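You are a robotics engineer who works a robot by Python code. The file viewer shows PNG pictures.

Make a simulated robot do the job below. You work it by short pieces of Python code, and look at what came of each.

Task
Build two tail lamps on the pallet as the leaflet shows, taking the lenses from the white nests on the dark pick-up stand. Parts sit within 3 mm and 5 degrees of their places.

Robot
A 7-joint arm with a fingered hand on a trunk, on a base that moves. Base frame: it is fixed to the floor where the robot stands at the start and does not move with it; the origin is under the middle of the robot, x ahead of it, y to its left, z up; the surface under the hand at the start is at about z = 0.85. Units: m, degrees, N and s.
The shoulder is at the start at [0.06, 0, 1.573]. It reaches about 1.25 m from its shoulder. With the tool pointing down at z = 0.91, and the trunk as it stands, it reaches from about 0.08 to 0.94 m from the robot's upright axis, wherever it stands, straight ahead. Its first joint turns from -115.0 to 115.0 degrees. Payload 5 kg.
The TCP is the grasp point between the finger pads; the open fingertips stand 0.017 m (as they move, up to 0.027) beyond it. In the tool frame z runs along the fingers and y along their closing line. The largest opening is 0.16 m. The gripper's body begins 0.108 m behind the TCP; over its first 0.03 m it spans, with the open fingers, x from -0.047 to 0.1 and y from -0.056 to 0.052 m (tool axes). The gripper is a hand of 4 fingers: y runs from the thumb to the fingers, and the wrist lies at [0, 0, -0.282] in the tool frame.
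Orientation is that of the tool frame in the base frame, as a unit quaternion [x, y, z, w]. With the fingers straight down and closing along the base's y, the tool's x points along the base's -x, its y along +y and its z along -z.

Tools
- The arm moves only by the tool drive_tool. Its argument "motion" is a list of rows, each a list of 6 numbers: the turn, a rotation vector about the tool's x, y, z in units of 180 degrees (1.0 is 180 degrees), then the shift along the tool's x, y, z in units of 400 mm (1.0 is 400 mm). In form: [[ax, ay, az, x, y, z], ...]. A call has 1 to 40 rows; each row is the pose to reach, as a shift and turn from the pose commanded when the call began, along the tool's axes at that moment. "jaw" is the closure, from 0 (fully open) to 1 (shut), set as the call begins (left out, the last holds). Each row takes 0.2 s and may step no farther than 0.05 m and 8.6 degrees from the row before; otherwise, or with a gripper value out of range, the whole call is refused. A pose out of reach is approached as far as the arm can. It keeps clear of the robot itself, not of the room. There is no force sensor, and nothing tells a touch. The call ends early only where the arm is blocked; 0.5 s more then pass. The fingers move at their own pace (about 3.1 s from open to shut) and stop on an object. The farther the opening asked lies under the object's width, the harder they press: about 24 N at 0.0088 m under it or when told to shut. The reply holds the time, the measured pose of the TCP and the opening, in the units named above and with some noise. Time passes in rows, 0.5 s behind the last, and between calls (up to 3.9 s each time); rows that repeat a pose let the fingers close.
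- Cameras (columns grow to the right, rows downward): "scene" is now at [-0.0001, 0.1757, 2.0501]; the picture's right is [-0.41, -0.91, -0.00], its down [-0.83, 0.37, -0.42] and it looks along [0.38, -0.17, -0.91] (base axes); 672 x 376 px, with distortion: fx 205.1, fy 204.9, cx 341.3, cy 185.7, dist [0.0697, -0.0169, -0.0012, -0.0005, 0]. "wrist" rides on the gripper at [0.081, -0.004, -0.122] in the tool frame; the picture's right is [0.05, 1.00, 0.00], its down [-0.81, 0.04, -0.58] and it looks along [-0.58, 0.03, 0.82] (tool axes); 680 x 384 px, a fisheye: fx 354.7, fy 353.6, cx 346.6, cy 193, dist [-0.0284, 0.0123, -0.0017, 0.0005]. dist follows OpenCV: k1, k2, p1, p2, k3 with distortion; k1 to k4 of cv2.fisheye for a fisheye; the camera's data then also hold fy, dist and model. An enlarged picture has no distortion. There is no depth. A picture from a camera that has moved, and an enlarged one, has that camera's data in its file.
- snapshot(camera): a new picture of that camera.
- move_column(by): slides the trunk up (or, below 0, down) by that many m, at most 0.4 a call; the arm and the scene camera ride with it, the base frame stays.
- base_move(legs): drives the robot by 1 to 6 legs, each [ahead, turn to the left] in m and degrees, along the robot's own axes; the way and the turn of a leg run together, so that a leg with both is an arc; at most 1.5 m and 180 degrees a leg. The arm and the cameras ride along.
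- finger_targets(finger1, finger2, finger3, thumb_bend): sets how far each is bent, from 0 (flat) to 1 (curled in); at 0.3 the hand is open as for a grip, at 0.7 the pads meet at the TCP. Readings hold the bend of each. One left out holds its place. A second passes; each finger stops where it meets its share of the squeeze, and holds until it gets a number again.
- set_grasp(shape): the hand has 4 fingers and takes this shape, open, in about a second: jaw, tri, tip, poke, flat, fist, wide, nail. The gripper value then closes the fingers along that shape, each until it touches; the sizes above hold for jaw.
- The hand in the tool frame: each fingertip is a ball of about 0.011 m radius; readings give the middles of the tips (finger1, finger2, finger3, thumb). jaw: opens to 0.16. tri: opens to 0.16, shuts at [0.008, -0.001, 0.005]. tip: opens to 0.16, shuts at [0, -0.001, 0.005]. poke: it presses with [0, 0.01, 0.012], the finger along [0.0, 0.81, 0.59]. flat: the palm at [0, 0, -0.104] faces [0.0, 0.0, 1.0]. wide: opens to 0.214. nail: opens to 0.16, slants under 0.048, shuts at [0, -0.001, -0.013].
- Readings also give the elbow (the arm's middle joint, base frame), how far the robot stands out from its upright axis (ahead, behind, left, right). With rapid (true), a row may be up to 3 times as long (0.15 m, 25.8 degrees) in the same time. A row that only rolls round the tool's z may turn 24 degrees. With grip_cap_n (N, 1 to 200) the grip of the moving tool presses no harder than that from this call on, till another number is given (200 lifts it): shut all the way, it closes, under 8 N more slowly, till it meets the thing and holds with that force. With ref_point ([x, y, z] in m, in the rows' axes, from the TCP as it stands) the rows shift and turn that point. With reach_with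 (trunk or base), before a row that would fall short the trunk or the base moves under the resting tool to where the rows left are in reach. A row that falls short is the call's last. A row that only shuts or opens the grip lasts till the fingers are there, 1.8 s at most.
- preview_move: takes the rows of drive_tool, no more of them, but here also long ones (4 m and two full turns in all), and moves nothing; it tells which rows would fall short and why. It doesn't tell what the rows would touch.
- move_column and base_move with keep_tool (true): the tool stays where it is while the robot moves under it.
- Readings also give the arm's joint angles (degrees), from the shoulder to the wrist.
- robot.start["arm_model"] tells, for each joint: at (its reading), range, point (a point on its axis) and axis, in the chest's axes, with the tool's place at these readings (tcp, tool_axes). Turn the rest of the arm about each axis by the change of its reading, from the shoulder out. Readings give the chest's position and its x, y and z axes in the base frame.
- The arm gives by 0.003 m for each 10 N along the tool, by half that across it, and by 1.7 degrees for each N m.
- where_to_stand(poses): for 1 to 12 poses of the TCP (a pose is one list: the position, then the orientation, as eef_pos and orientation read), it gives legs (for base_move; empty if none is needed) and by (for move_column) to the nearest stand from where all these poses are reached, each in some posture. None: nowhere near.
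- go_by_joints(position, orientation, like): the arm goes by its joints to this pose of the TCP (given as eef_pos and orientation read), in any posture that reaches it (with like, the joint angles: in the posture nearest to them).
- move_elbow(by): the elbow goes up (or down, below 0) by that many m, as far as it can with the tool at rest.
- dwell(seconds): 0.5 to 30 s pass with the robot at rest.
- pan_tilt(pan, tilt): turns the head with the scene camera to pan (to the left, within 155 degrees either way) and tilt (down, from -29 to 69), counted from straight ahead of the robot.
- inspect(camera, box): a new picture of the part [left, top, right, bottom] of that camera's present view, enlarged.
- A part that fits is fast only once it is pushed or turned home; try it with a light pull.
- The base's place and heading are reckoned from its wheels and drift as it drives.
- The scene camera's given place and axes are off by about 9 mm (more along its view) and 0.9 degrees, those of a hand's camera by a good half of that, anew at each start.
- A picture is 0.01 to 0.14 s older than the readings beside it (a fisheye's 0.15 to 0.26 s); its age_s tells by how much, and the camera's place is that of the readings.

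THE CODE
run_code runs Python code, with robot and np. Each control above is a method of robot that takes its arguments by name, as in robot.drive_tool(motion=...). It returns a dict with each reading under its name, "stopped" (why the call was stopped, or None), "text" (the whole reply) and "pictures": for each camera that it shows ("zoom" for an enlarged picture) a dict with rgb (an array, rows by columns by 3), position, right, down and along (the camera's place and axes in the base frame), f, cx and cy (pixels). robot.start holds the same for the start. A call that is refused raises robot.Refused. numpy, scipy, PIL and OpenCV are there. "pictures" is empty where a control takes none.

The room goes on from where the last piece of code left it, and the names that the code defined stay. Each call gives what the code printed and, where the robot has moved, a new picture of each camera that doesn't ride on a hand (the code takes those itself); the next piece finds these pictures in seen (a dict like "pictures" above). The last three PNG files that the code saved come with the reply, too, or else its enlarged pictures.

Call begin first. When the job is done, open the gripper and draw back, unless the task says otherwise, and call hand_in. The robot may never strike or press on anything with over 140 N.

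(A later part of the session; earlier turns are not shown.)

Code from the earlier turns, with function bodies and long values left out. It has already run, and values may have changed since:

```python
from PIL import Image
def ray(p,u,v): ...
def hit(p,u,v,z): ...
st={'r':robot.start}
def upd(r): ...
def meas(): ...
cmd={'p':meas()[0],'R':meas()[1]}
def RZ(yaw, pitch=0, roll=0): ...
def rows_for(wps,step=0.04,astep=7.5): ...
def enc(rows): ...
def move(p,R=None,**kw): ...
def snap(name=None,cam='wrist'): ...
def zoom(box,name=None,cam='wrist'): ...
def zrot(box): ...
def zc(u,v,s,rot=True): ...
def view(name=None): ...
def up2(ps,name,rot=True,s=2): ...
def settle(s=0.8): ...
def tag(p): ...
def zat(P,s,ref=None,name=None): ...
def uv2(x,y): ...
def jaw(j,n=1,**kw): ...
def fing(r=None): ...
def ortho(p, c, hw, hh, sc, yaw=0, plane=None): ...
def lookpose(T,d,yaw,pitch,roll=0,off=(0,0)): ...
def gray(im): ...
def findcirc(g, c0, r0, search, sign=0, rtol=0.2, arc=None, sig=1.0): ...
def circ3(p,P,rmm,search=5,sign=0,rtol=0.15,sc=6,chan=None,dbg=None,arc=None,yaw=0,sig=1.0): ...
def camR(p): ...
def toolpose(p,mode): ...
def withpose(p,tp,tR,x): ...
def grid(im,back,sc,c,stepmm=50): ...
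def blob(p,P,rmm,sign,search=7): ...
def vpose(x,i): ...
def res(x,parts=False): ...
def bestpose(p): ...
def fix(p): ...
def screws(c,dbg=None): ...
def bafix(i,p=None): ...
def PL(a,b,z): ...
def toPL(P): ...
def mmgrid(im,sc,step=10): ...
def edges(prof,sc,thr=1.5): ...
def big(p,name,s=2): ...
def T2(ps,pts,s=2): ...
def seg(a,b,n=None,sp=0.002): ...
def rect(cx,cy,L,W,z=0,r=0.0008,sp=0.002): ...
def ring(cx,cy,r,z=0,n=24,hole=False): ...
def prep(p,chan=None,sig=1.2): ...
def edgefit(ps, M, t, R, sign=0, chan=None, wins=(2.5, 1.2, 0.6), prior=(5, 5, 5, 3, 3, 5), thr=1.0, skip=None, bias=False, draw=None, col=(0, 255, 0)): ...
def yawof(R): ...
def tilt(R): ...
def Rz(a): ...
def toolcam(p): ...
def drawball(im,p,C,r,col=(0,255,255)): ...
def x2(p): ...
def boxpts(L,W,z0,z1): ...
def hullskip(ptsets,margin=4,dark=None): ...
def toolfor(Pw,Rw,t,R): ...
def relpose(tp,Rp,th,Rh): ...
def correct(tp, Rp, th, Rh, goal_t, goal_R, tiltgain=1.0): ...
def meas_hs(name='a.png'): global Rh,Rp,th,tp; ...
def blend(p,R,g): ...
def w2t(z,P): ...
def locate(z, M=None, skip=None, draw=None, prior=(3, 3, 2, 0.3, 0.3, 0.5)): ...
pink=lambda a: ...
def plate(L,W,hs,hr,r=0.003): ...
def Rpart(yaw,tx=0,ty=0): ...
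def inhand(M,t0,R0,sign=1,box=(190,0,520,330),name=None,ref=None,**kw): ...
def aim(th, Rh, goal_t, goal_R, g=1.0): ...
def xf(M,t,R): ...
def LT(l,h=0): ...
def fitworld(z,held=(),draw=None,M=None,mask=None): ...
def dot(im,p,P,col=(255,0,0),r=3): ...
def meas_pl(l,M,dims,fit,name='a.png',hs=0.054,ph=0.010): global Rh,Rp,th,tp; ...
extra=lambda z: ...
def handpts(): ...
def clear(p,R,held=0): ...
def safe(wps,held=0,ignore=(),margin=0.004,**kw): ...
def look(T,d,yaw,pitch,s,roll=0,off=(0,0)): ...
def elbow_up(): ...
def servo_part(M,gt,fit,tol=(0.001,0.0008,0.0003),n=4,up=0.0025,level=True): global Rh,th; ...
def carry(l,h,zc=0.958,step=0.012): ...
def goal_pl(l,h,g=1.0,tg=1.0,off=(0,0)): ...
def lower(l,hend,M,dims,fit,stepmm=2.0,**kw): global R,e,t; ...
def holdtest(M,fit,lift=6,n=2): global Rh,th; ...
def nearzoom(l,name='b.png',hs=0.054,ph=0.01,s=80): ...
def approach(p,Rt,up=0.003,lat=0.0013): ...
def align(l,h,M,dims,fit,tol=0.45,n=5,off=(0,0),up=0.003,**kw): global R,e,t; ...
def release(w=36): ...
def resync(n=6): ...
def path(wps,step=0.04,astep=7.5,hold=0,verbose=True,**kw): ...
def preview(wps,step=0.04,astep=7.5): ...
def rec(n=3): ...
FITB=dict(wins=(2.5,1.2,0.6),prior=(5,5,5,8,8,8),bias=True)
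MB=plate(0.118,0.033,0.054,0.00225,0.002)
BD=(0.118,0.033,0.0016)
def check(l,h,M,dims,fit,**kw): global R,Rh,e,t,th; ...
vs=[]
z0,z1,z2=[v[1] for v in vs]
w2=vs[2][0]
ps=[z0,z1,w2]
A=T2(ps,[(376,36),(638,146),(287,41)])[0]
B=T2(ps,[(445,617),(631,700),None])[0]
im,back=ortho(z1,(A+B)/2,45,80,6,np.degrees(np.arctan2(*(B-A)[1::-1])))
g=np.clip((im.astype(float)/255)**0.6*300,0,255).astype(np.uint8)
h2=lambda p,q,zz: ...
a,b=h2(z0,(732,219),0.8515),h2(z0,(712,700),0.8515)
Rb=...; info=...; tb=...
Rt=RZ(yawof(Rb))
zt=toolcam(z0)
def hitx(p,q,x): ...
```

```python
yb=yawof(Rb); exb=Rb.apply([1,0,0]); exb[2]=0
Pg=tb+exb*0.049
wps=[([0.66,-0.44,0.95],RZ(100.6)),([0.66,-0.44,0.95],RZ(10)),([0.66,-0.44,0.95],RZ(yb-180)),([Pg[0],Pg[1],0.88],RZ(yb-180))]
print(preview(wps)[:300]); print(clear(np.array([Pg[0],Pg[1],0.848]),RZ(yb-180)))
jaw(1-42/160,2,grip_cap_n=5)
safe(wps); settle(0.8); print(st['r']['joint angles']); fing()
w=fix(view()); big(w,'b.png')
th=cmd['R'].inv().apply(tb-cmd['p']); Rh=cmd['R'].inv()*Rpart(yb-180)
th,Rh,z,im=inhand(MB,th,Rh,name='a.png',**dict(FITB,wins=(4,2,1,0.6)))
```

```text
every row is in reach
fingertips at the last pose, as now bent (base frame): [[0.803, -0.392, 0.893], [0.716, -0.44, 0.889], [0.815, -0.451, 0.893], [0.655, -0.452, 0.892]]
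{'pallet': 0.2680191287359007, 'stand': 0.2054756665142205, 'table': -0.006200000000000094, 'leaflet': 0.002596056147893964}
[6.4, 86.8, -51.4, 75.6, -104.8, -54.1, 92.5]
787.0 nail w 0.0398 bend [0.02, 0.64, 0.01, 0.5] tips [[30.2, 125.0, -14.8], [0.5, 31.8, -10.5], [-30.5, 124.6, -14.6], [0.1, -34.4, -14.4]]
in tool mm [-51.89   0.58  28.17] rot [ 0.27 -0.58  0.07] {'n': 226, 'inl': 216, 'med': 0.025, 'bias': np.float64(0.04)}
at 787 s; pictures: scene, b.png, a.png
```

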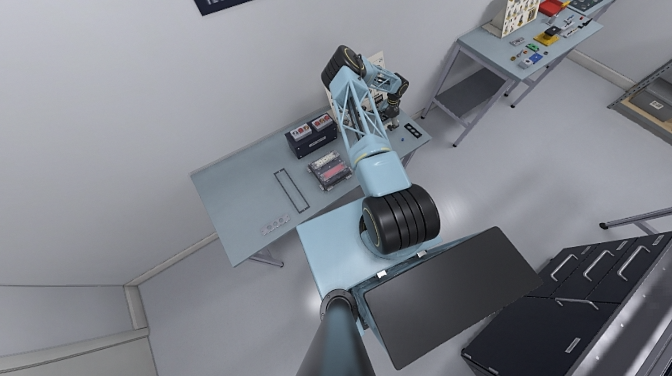

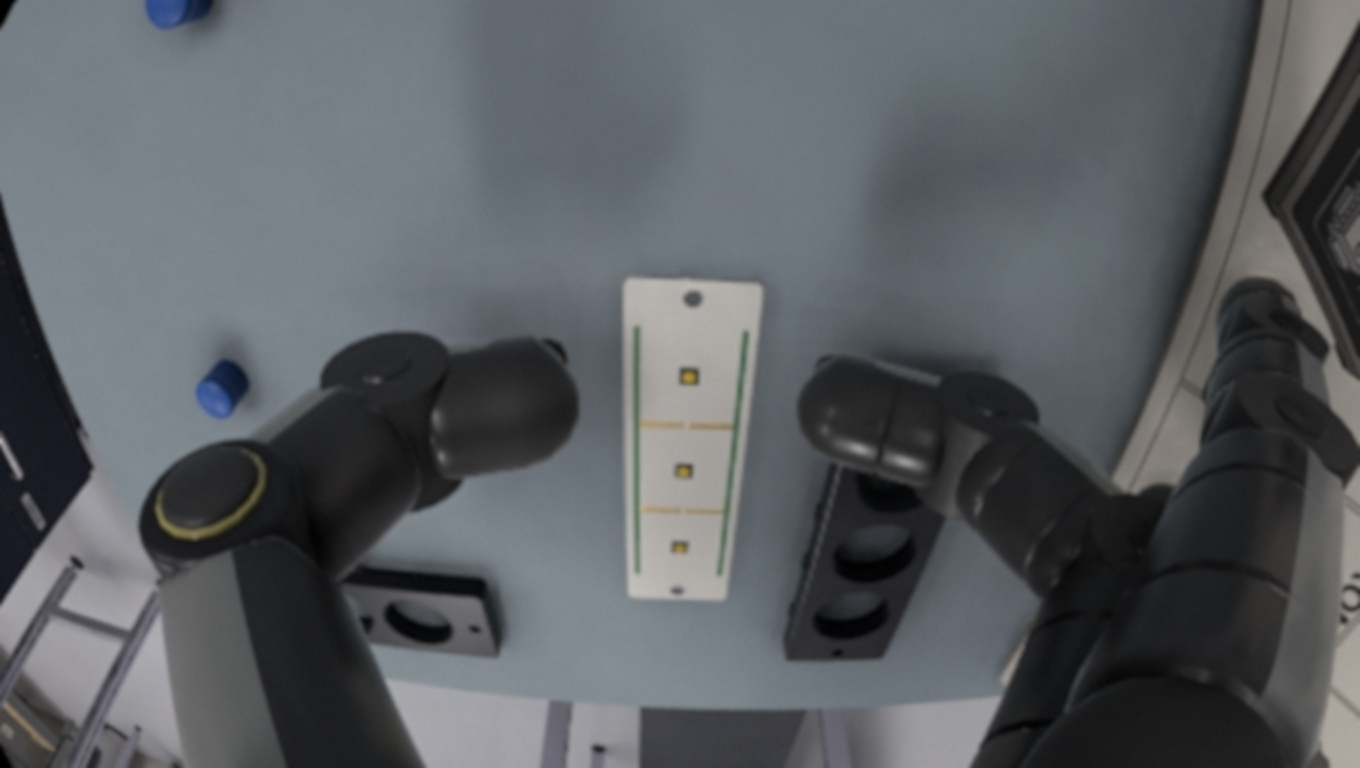

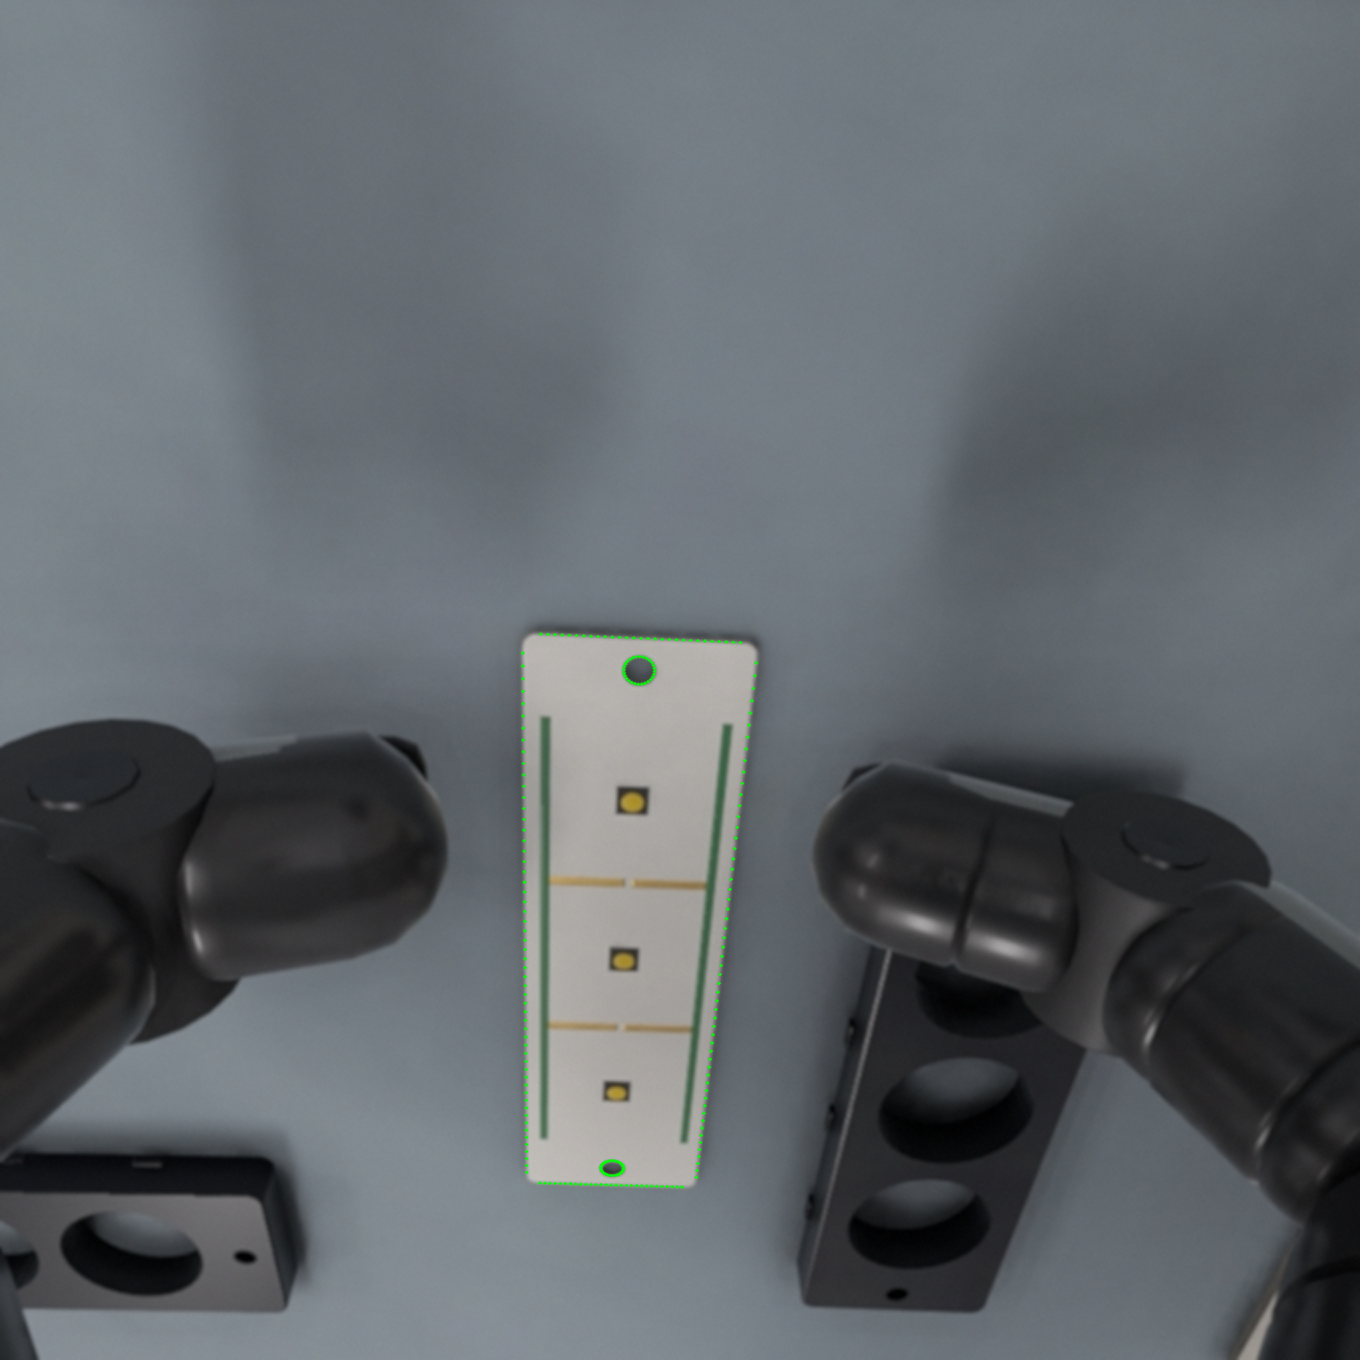

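```python
for q in [(1262,0),(1227,200),(1113,475),(1003,680)]:
    P=h2(w,q,0.8505); print(P.round(4),(w['tR'].inv().apply(P-w['tp'])*1000).round(1))
gt=np.array([-0.050,-0.001,0.004])
z,im=servo_part(MB,gt,FITB,tol=(0.0012,0.001,0.0008),n=3); fing(); print(cmd['p'])
w=fix(view()); big(w,'b.png')
```

```text
[ 0.8035 -0.3183  0.8505] [102.6 139.7  29.6]
[ 0.8192 -0.3732  0.8505] [ 45.6 144.3  29.4]
[ 0.8366 -0.4698  0.8505] [-52.5 142.2  28.9]
[ 0.8657 -0.5902  0.8505] [-176.3  147.1   28.4]
in tool mm [-48.77  -1.73   2.79] rot [ 0.18 -0.56  0.07] {'n': 226, 'inl': 214, 'med': 0.023, 'bias': np.float64(0.03)}
in tool mm [-49.6   -0.43   3.64] rot [ 0.15 -0.55  0.07] {'n': 226, 'inl': 214, 'med': 0.023, 'bias': np.float64(0.03)}
790.6 nail w 0.0398 bend [0.02, 0.64, 0.01, 0.5] tips [[30.2, 125.0, -14.8], [0.5, 31.8, -10.5], [-30.5, 124.6, -14.6], [0.1, -34.4, -14.4]]
[ 0.6884 -0.4477  0.8559]
at 791 s; pictures: scene, b.png
```

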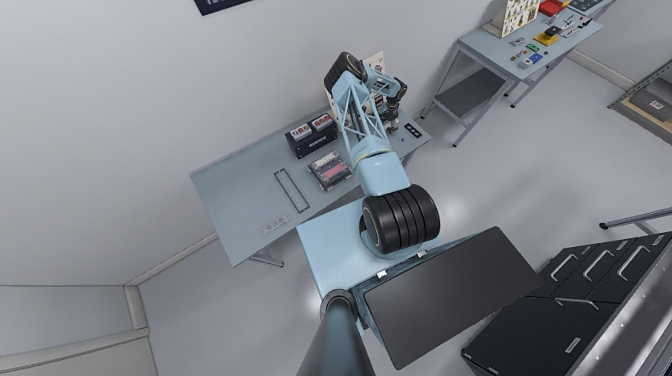

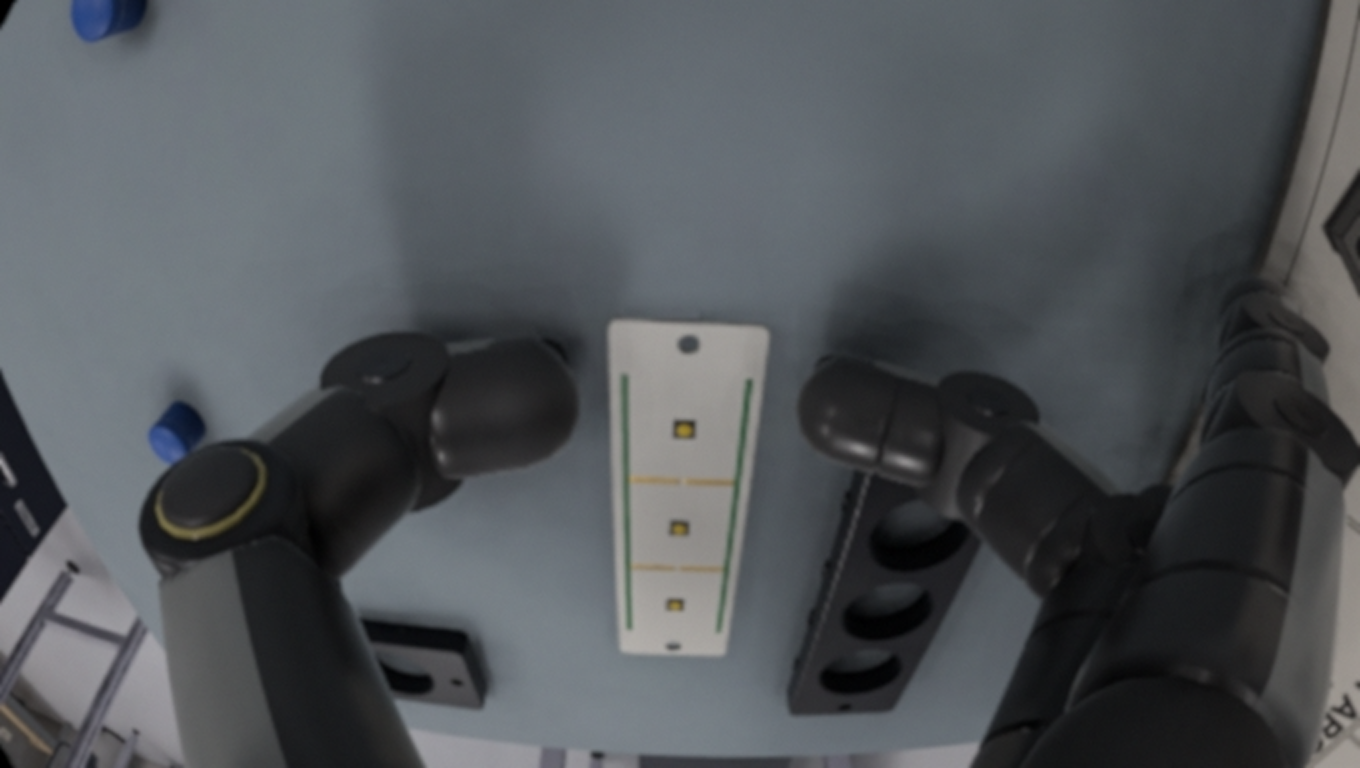

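```python
def touchdown(M,fit,zt=-2.0,maxextra=2.6):
    global th,Rh
    z0c=cmd['p'][2]-(th[2]-zt/1000)
    while True:
        rem=(th[2]*1000-zt)
        if rem<0.25 or cmd['p'][2]<z0c-maxextra/1000+0.0012: break
        d=min(3,max(rem,1.3)); move(cmd['p']-[0,0,d/1000],verbose=False); settle(0.6)
        th,Rh,z,im=inhand(M,th-[0,0,min(d,rem)/1000],Rh,name='a.png',**fit)
    fing(); print(cmd['p'])
touchdown(MB,FITB,-2.0)
jaw(1,3,grip_cap_n=4); settle(0.8); fing()
th,Rh,z,im=inhand(MB,th,Rh,name='a.png',**FITB)
move(cmd['p']+[0,0,0.003],verbose=False); settle(0.6); fing()
th,Rh,z,im=inhand(MB,th,Rh,name='a.png',**FITB)
```

```text
in tool mm [-50.14   0.27   0.43] rot [ 0.24 -0.56  0.08] {'n': 226, 'inl': 214, 'med': 0.026, 'bias': np.float64(0.04)}
in tool mm [-50.21  -1.25  -1.67] rot [ 0.19 -0.53  0.08] {'n': 226, 'inl': 215, 'med': 0.023, 'bias': np.float64(0.03)}
in tool mm [-50.58  -0.58  -1.94] rot [ 0.2  -0.53  0.07] {'n': 226, 'inl': 214, 'med': 0.023, 'bias': np.float64(0.03)}
793.8 nail w 0.0414 bend [0.02, 0.64, 0.01, 0.5] tips [[30.2, 125.0, -14.8], [0.2, 31.8, -12.3], [-30.5, 124.6, -14.6], [0.1, -34.4, -14.4]]
[ 0.6884 -0.4477  0.8492]
795.7 nail w 0.0238 bend [0.11, 0.7, 0.1, 0.53] tips [[30.5, 113.8, -6.4], [-0.1, 21.4, -12.0], [-30.3, 114.6, -6.8], [0.0, -26.7, -14.4]]
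in tool mm [-51.09  -2.02  -1.39] rot [-0.58 -0.45 -0.07] {'n': 215, 'inl': 198, 'med': 0.033, 'bias': np.float64(0.08)}
796.9 nail w 0.0237 bend [0.14, 0.7, 0.13, 0.53] tips [[29.5, 110.3, -3.4], [-0.1, 21.4, -12.0], [-31.0, 110.6, -4.2], [0.0, -26.7, -14.4]]
in tool mm [-50.89  -2.03  -1.4 ] rot [-0.6  -0.37 -0.08] {'n': 213, 'inl': 181, 'med': 0.043, 'bias': np.float64(0.1)}
at 797 s; pictures: scene, a.png
```

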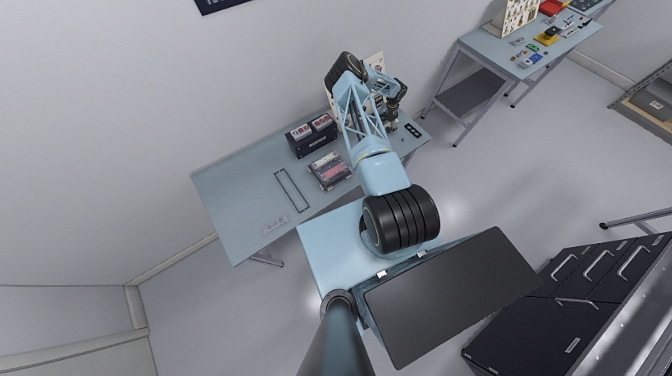

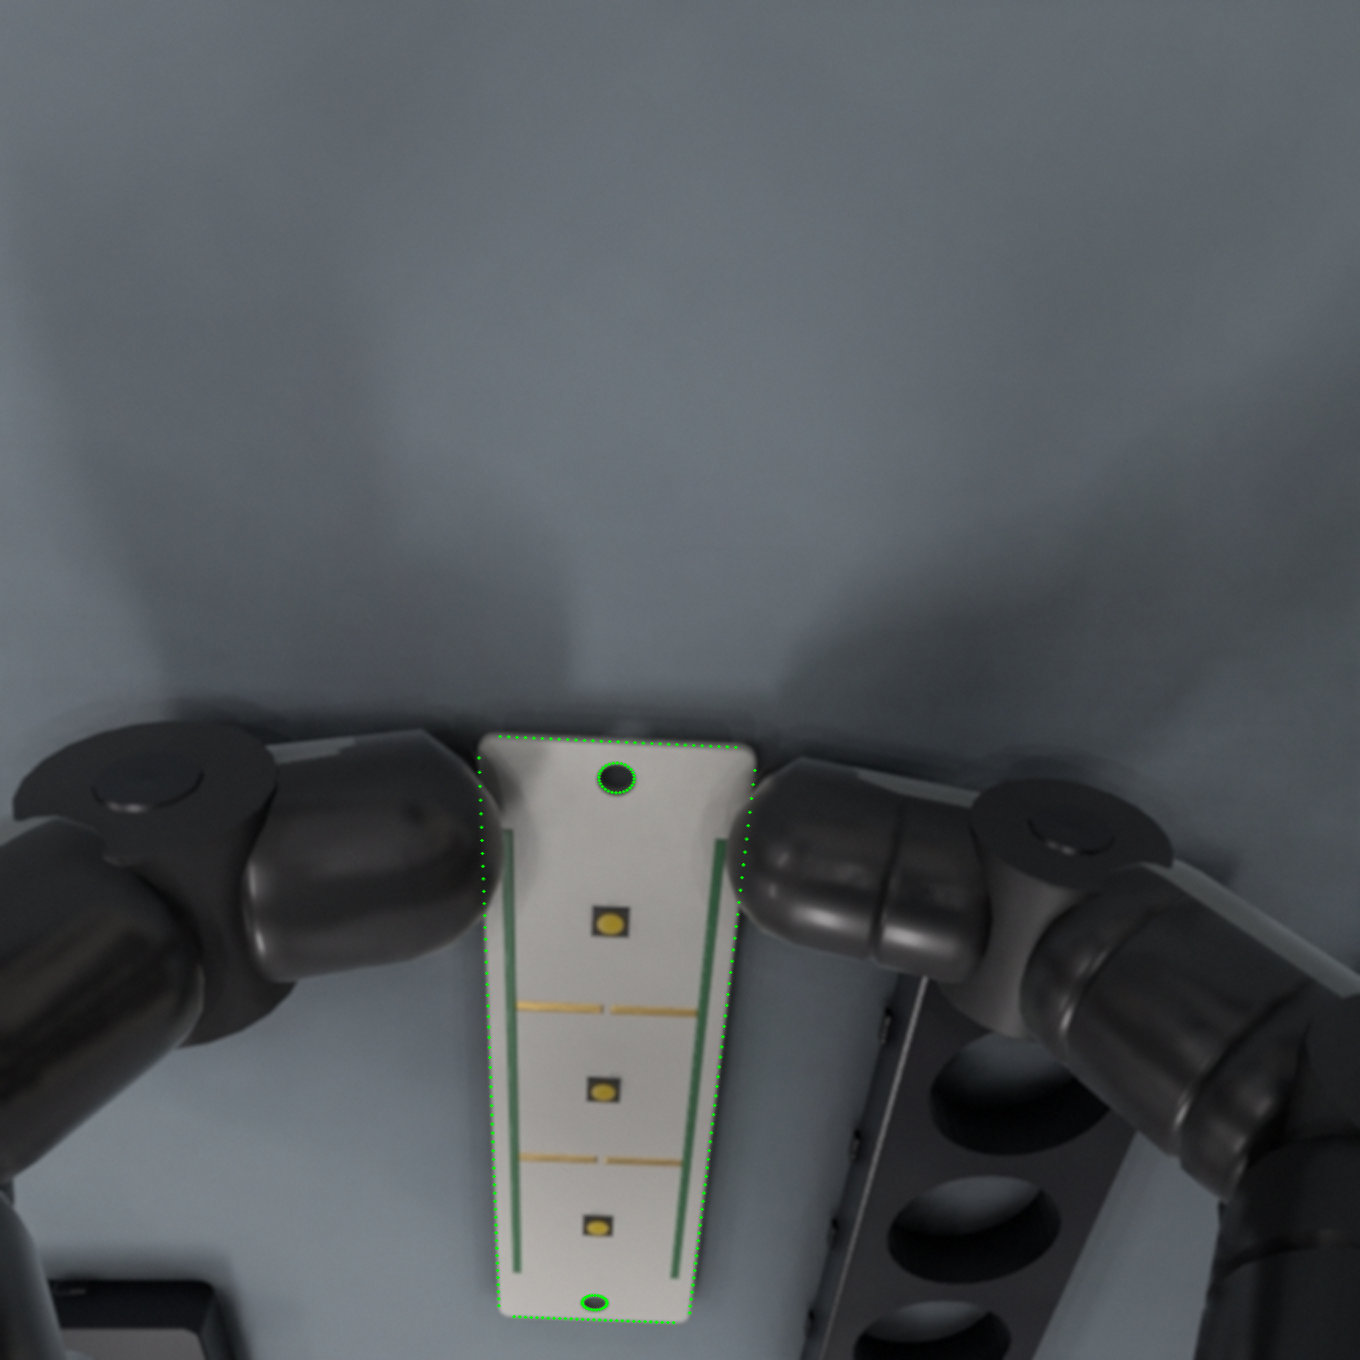

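```python
zdown=cmd['p'][2]-0.003
move(cmd['p']+[0,0,0.006],step=0.003,verbose=False); settle(0.5); th,Rh,z,im=inhand(MB,th,Rh,**FITB); fing()
move(cmd['p']+cmd['R'].apply([0.09,-0.012,0]),step=0.008,verbose=False); settle(0.5); th,Rh,z,im=inhand(MB,th,Rh,**FITB)
move([cmd['p'][0],cmd['p'][1],zdown+0.002],step=0.002,verbose=False); settle(0.5); th,Rh,z,im=inhand(MB,th,Rh,**FITB)
jaw(1-42/160,2,grip_cap_n=5); settle(0.6); fing(); th,Rh,z,im=inhand(MB,th,Rh,**FITB)
move(cmd['p']+[0,0,0.012],step=0.004,verbose=False)
th=th+[0,0,0.012]
move(cmd['p']+cmd['R'].apply([th[0],0,0]),step=0.015,verbose=False); settle(0.7); th[0]=0
th,Rh,z,im=inhand(MB,th,Rh,name='a.png',**dict(FITB,wins=(4,2,1,0.6)))
w=fix(view()); big(w,'b.png')
```

```text
in tool mm [-50.06  -2.02  -2.01] rot [-0.64 -0.28 -0.06] {'n': 212, 'inl': 174, 'med': 0.039, 'bias': np.float64(0.04)}
798.2 nail w 0.0237 bend [0.17, 0.7, 0.16, 0.53] tips [[29.5, 107.0, -1.9], [-0.1, 21.4, -12.0], [-30.0, 108.2, -1.8], [0.0, -26.7, -14.4]]
in tool mm [-50.    -2.04  -1.88] rot [-0.6  -0.1  -0.04] {'n': 210, 'inl': 172, 'med': 0.034, 'bias': np.float64(0.03)}
in tool mm [-50.45  -2.04  -1.5 ] rot [-0.57 -0.13 -0.04] {'n': 210, 'inl': 174, 'med': 0.042, 'bias': np.float64(0.06)}
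805.6 nail w 0.0413 bend [0.01, 0.64, 0.05, 0.5] tips [[29.5, 123.6, -14.9], [0.0, 32.0, -12.0], [-30.5, 119.8, -9.4], [0.1, -33.8, -14.6]]
in tool mm [-51.17  -2.    -0.71] rot [-0.12 -0.4  -0.17] {'n': 226, 'inl': 214, 'med': 0.023, 'bias': np.float64(0.04)}
in tool mm [ 0.09 -1.28 10.95] rot [-0.03 -0.35 -0.18] {'n': 226, 'inl': 217, 'med': 0.021, 'bias': np.float64(-0.02)}
at 809 s; pictures: scene, a.png, b.png
```

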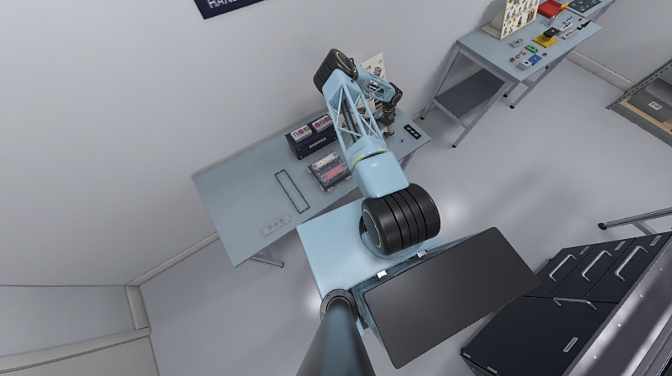

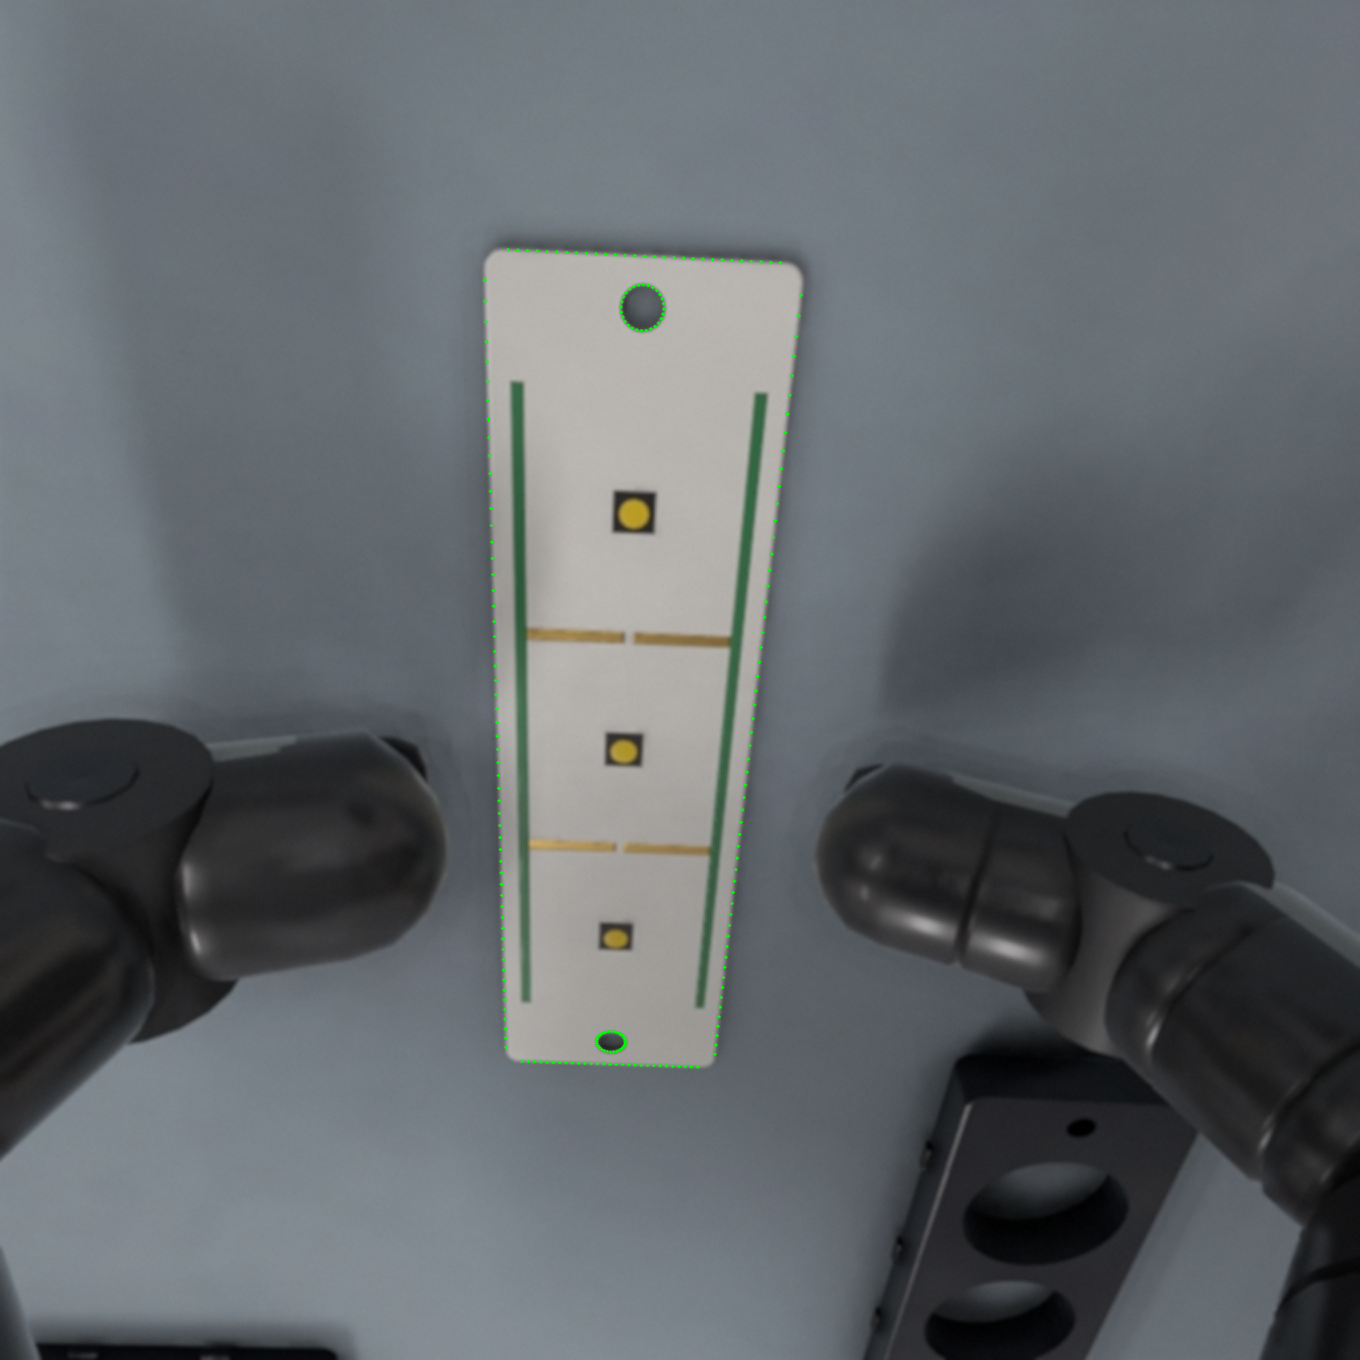

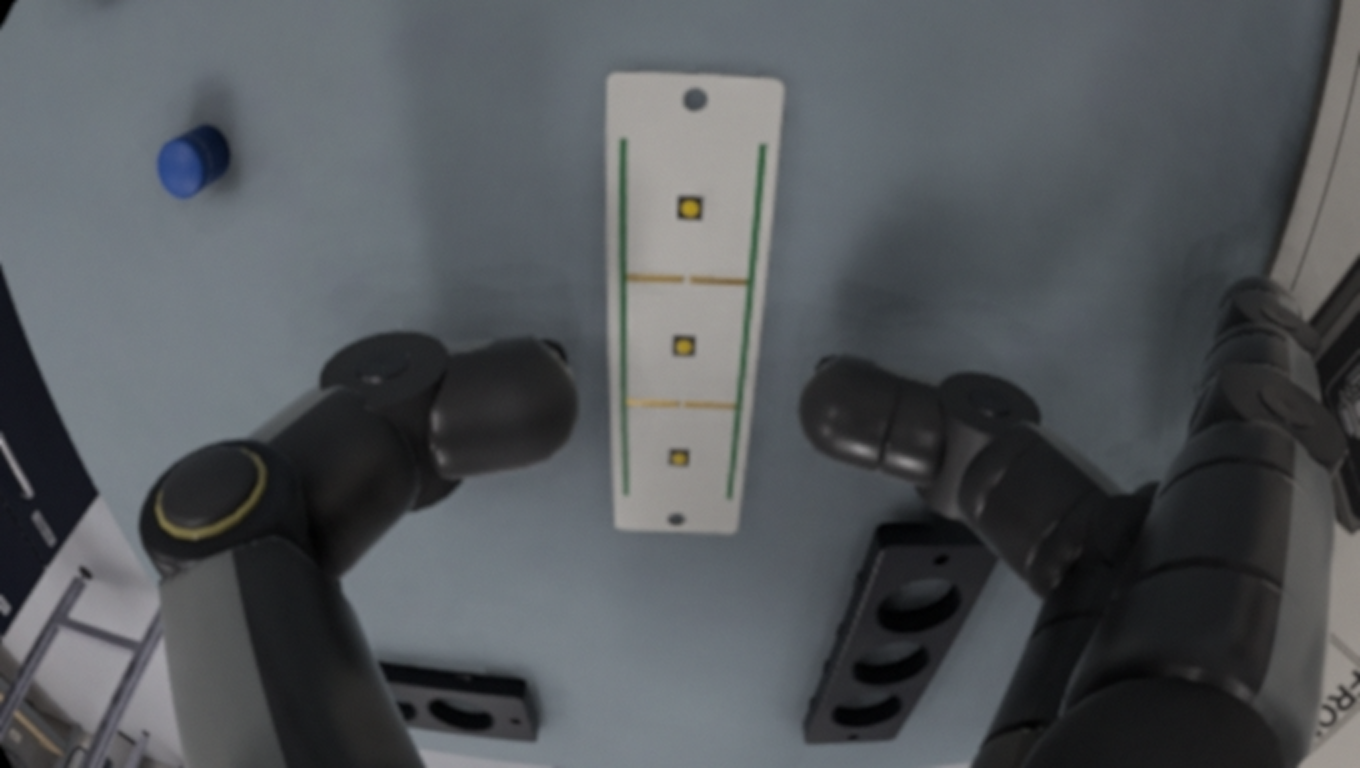

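```python
z,im=servo_part(MB,np.array([0,-0.0012,0.004]),FITB,tol=(0.0012,0.001,0.0008),n=2); fing()
touchdown(MB,FITB,-2.3)
jaw(1,3,grip_cap_n=5); settle(0.8); fing()
th,Rh,z,im=inhand(MB,th,Rh,name='a.png',**FITB)
move(cmd['p']+[0,0,0.018],step=0.004,verbose=False); settle(1.5); fing(); th,Rh,z,im=inhand(MB,th,Rh,**FITB)
jaw(1,3,grip_cap_n=2.5); settle(1.5); fing(); th,Rh,z,im=inhand(MB,th,Rh,**FITB)
holdtest(MB,FITB,lift=2,n=2)
```

```text
in tool mm [ 0.08 -1.32  3.45] rot [-0.12 -0.37 -0.18] {'n': 226, 'inl': 215, 'med': 0.021, 'bias': np.float64(-0.01)}
809.9 nail w 0.0413 bend [0.01, 0.64, 0.01, 0.5] tips [[29.5, 123.6, -14.9], [0.0, 32.0, -12.0], [-31.1, 123.1, -14.3], [0.1, -33.8, -14.6]]
in tool mm [ 0.2  -1.46  0.22] rot [-0.09 -0.37 -0.19] {'n': 226, 'inl': 217, 'med': 0.021, 'bias': np.float64(-0.02)}
in tool mm [-0.34 -2.3  -1.65] rot [-0.1  -0.35 -0.18] {'n': 226, 'inl': 216, 'med': 0.021, 'bias': np.float64(-0.02)}
in tool mm [-0.32 -2.49 -2.01] rot [-0.01 -0.35 -0.18] {'n': 226, 'inl': 217, 'med': 0.022, 'bias': np.float64(-0.02)}
in tool mm [ 0.21 -2.65 -1.99] rot [ 0.03 -0.34 -0.14] {'n': 226, 'inl': 217, 'med': 0.021, 'bias': np.float64(-0.02)}
814.2 nail w 0.0406 bend [0.01, 0.64, 0.01, 0.5] tips [[29.5, 123.6, -14.9], [-0.1, 30.6, -11.7], [-31.1, 123.1, -14.3], [0.1, -33.8, -14.6]]
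[ 0.669  -0.4119  0.8481]
816.1 nail w 0.0249 bend [0.08, 0.7, 0.09, 0.53] tips [[29.9, 117.7, -8.0], [0.0, 21.9, -11.4], [-30.6, 117.6, -8.1], [-0.3, -27.0, -13.8]]
in tool mm [ 0.81 -1.87 -2.49] rot [-0.67 -0.32 -0.  ] {'n': 211, 'inl': 194, 'med': 0.022, 'bias': np.float64(-0.01)}
819.0 nail w 0.0246 bend [0.22, 0.7, 0.22, 0.53] tips [[30.6, 100.8, 1.5], [-0.4, 21.2, -11.9], [-30.2, 100.8, 2.1], [-0.3, -27.0, -13.8]]
in tool mm [ 0.98 -1.88 -2.64] rot [-0.97 -0.24  0.  ] {'n': 211, 'inl': 204, 'med': 0.026, 'bias': np.float64(0.02)}
821.6 nail w 0.0243 bend [0.13, 0.7, 0.13, 0.53] tips [[30.1, 112.2, -4.6], [-0.1, 21.6, -11.7], [-30.5, 111.9, -4.8], [-0.3, -27.0, -13.8]]
in tool mm [ 0.99 -1.48 -2.36] rot [ 0.6  -0.23  0.01] {'n': 210, 'inl': 204, 'med': 0.031, 'bias': np.float64(0.02)}
822.7 nail w 0.0243 bend [0.13, 0.7, 0.13, 0.53] tips [[30.1, 112.2, -4.6], [-0.1, 21.6, -11.7], [-30.5, 111.9, -4.8], [-0.3, -27.0, -13.8]]
in tool mm [ 0.99 -1.48 -2.35] rot [ 0.6  -0.24  0.01] {'n': 211, 'inl': 206, 'med': 0.033, 'bias': np.float64(0.01)}
828.5 nail w 0.0242 bend [0.13, 0.7, 0.13, 0.53] tips [[30.1, 112.2, -4.6], [-0.1, 21.6, -11.7], [-30.5, 111.9, -4.8], [-0.3, -27.0, -13.8]]
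in tool mm [ 0.99 -1.48 -2.36] rot [ 0.61 -0.23  0.01] {'n': 210, 'inl': 204, 'med': 0.031, 'bias': np.float64(0.01)}
834.1 nail w 0.0242 bend [0.13, 0.7, 0.13, 0.53] tips [[30.1, 112.2, -4.6], [-0.1, 21.6, -11.7], [-30.5, 111.9, -4.8], [-0.3, -27.0, -13.8]]
in tool mm [ 1.   -1.48 -2.36] rot [ 0.59 -0.24  0.01] {'n': 211, 'inl': 204, 'med': 0.033, 'bias': np.float64(0.01)}
at 834 s; pictures: scene, a.png
```

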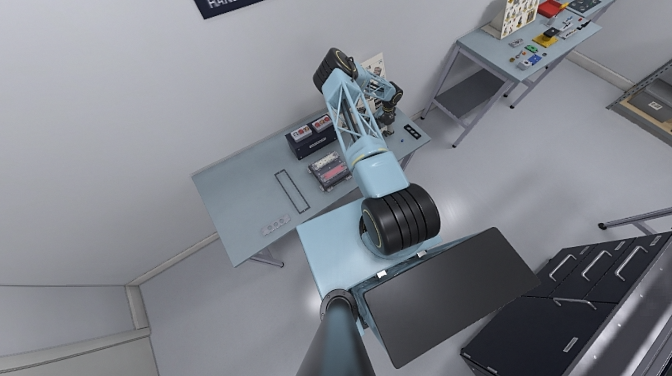

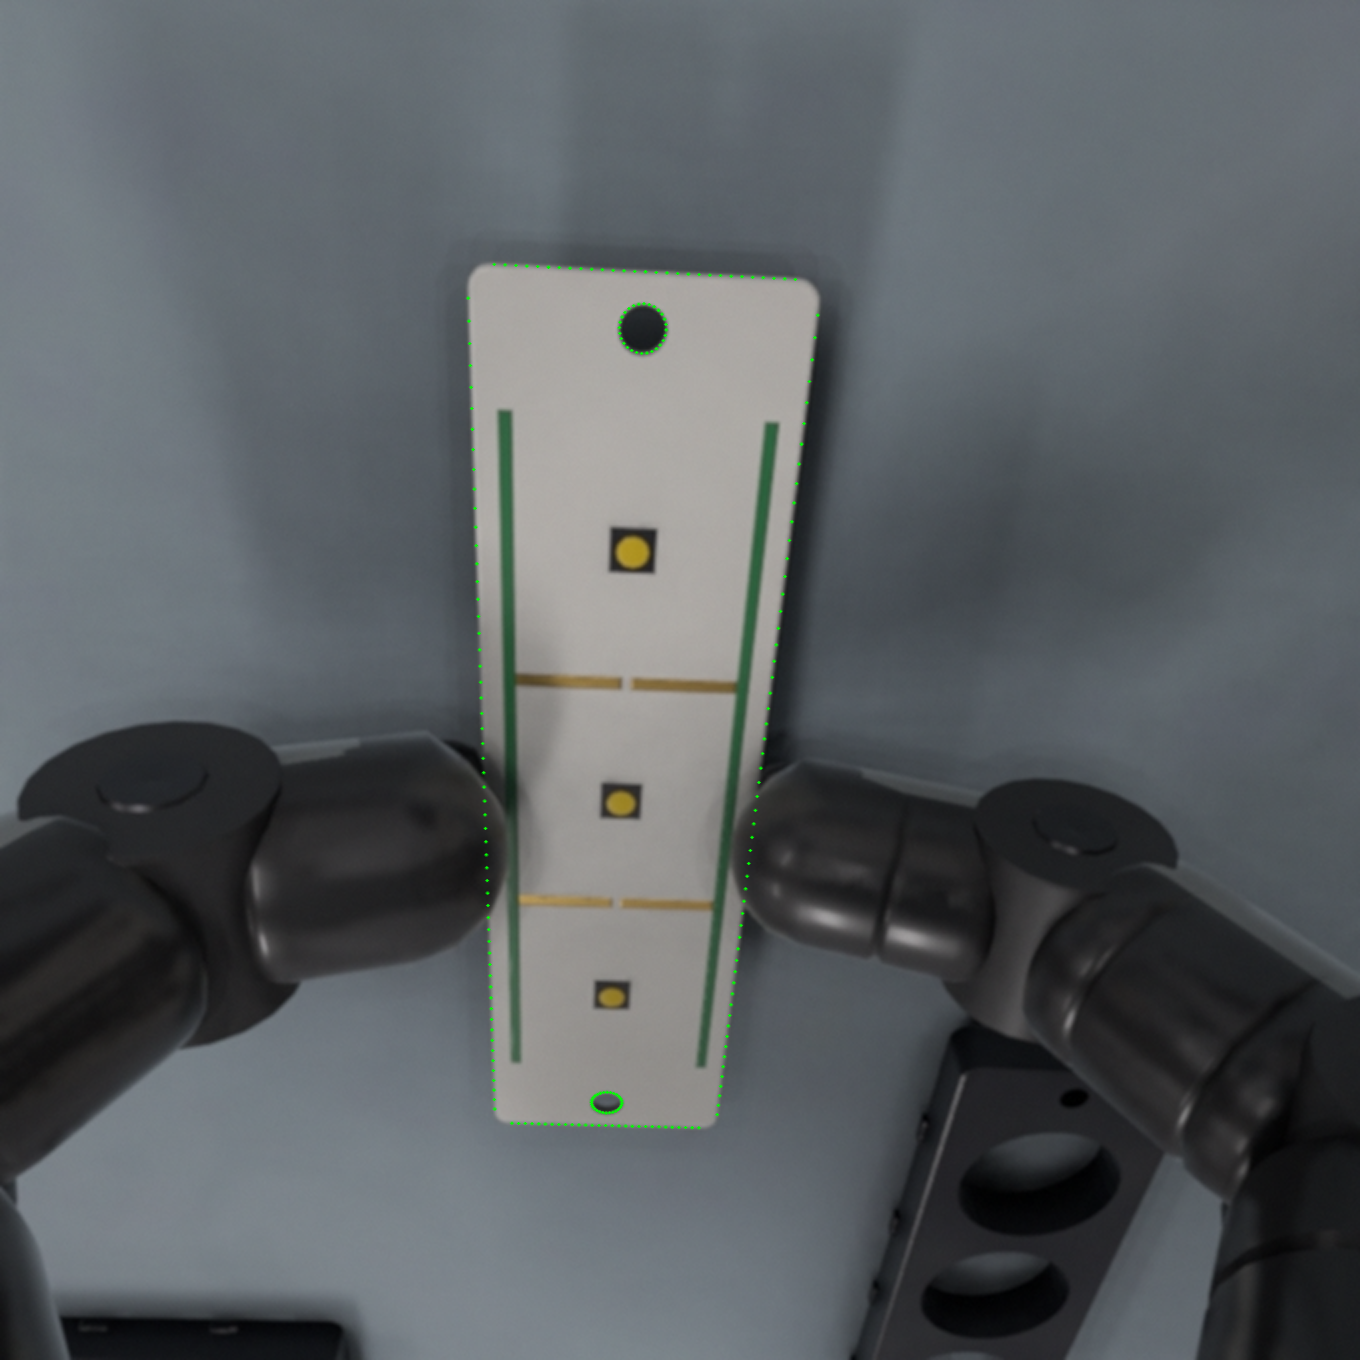

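```python
safe([([0.665,-0.41,0.895],cmd['R'])],held=0.06,step=0.008)
safe([([0.655,-0.40,0.895],RZ(10)),([0.65,-0.39,0.895],RZ(100.6))],held=0.06,step=0.012,astep=4); settle(0.5); fing()
th,Rh,z,im=inhand(MB,th,Rh,**FITB); print(st['r']['joint angles'],st['r']['elbow'])
print(elbow_up()); settle(0.5); print(meas()[0]-cmd['p'])
p,Rt=carry('near',16,zc=0.962); settle(0.8)
print(st['r']['joint angles'],p,meas()[0]-cmd['p'])
t,R,e,z,im=meas_pl('near',MB,BD,FITB)
```

```text
845.6 nail w 0.0242 bend [0.13, 0.7, 0.13, 0.53] tips [[30.1, 112.2, -4.6], [-0.1, 21.6, -11.7], [-30.5, 111.9, -4.8], [-0.3, -27.0, -13.8]]
in tool mm [ 1.03 -1.41 -2.14] rot [ 0.38 -0.5   0.  ] {'n': 206, 'inl': 189, 'med': 0.038, 'bias': np.float64(0.0)}
[13.1, 73.0, -29.3, 87.9, -124.6, -34.7, -82.7] [0.5318, -0.1307, 1.5374]
[28.2, 68.3, -7.3, 87.8, -163.8, -24.9, -56.0]
[-0.0007  0.0003 -0.0031]
849.5 nail w 0.0242 bend [0.13, 0.7, 0.13, 0.53] tips [[30.1, 112.2, -4.6], [-0.1, 21.6, -11.7], [-30.5, 111.9, -4.8], [-0.3, -27.0, -13.8]]
856.7 nail w 0.0242 bend [0.13, 0.7, 0.13, 0.53] tips [[30.1, 112.2, -4.6], [-0.1, 21.6, -11.7], [-30.5, 111.9, -4.8], [-0.3, -27.0, -13.8]]
[5.6, 52.2, 4.3, 130.8, -126.1, 4.7, -67.5] [ 0.4995 -0.0139  0.9255] [ 0.      0.0016 -0.0017]
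in tool mm [ 1.09 -1.48 -2.4 ] rot [ 0.52 -0.26  0.01] {'n': 197, 'inl': 186, 'med': 0.045, 'bias': np.float64(-0.03)}
 lamp frame: centre [ 1.49 -0.41 52.79] rot [-0.3   0.19 -0.4 ] holes (underside) vs pins [[1.49, -0.05, 51.37], [1.49, -0.8, 51.0]] {'n': 214, 'inl': 158, 'med': 0.072, 'bias': np.float64(-0.0)}
at 858 s; pictures: scene, a.png
```

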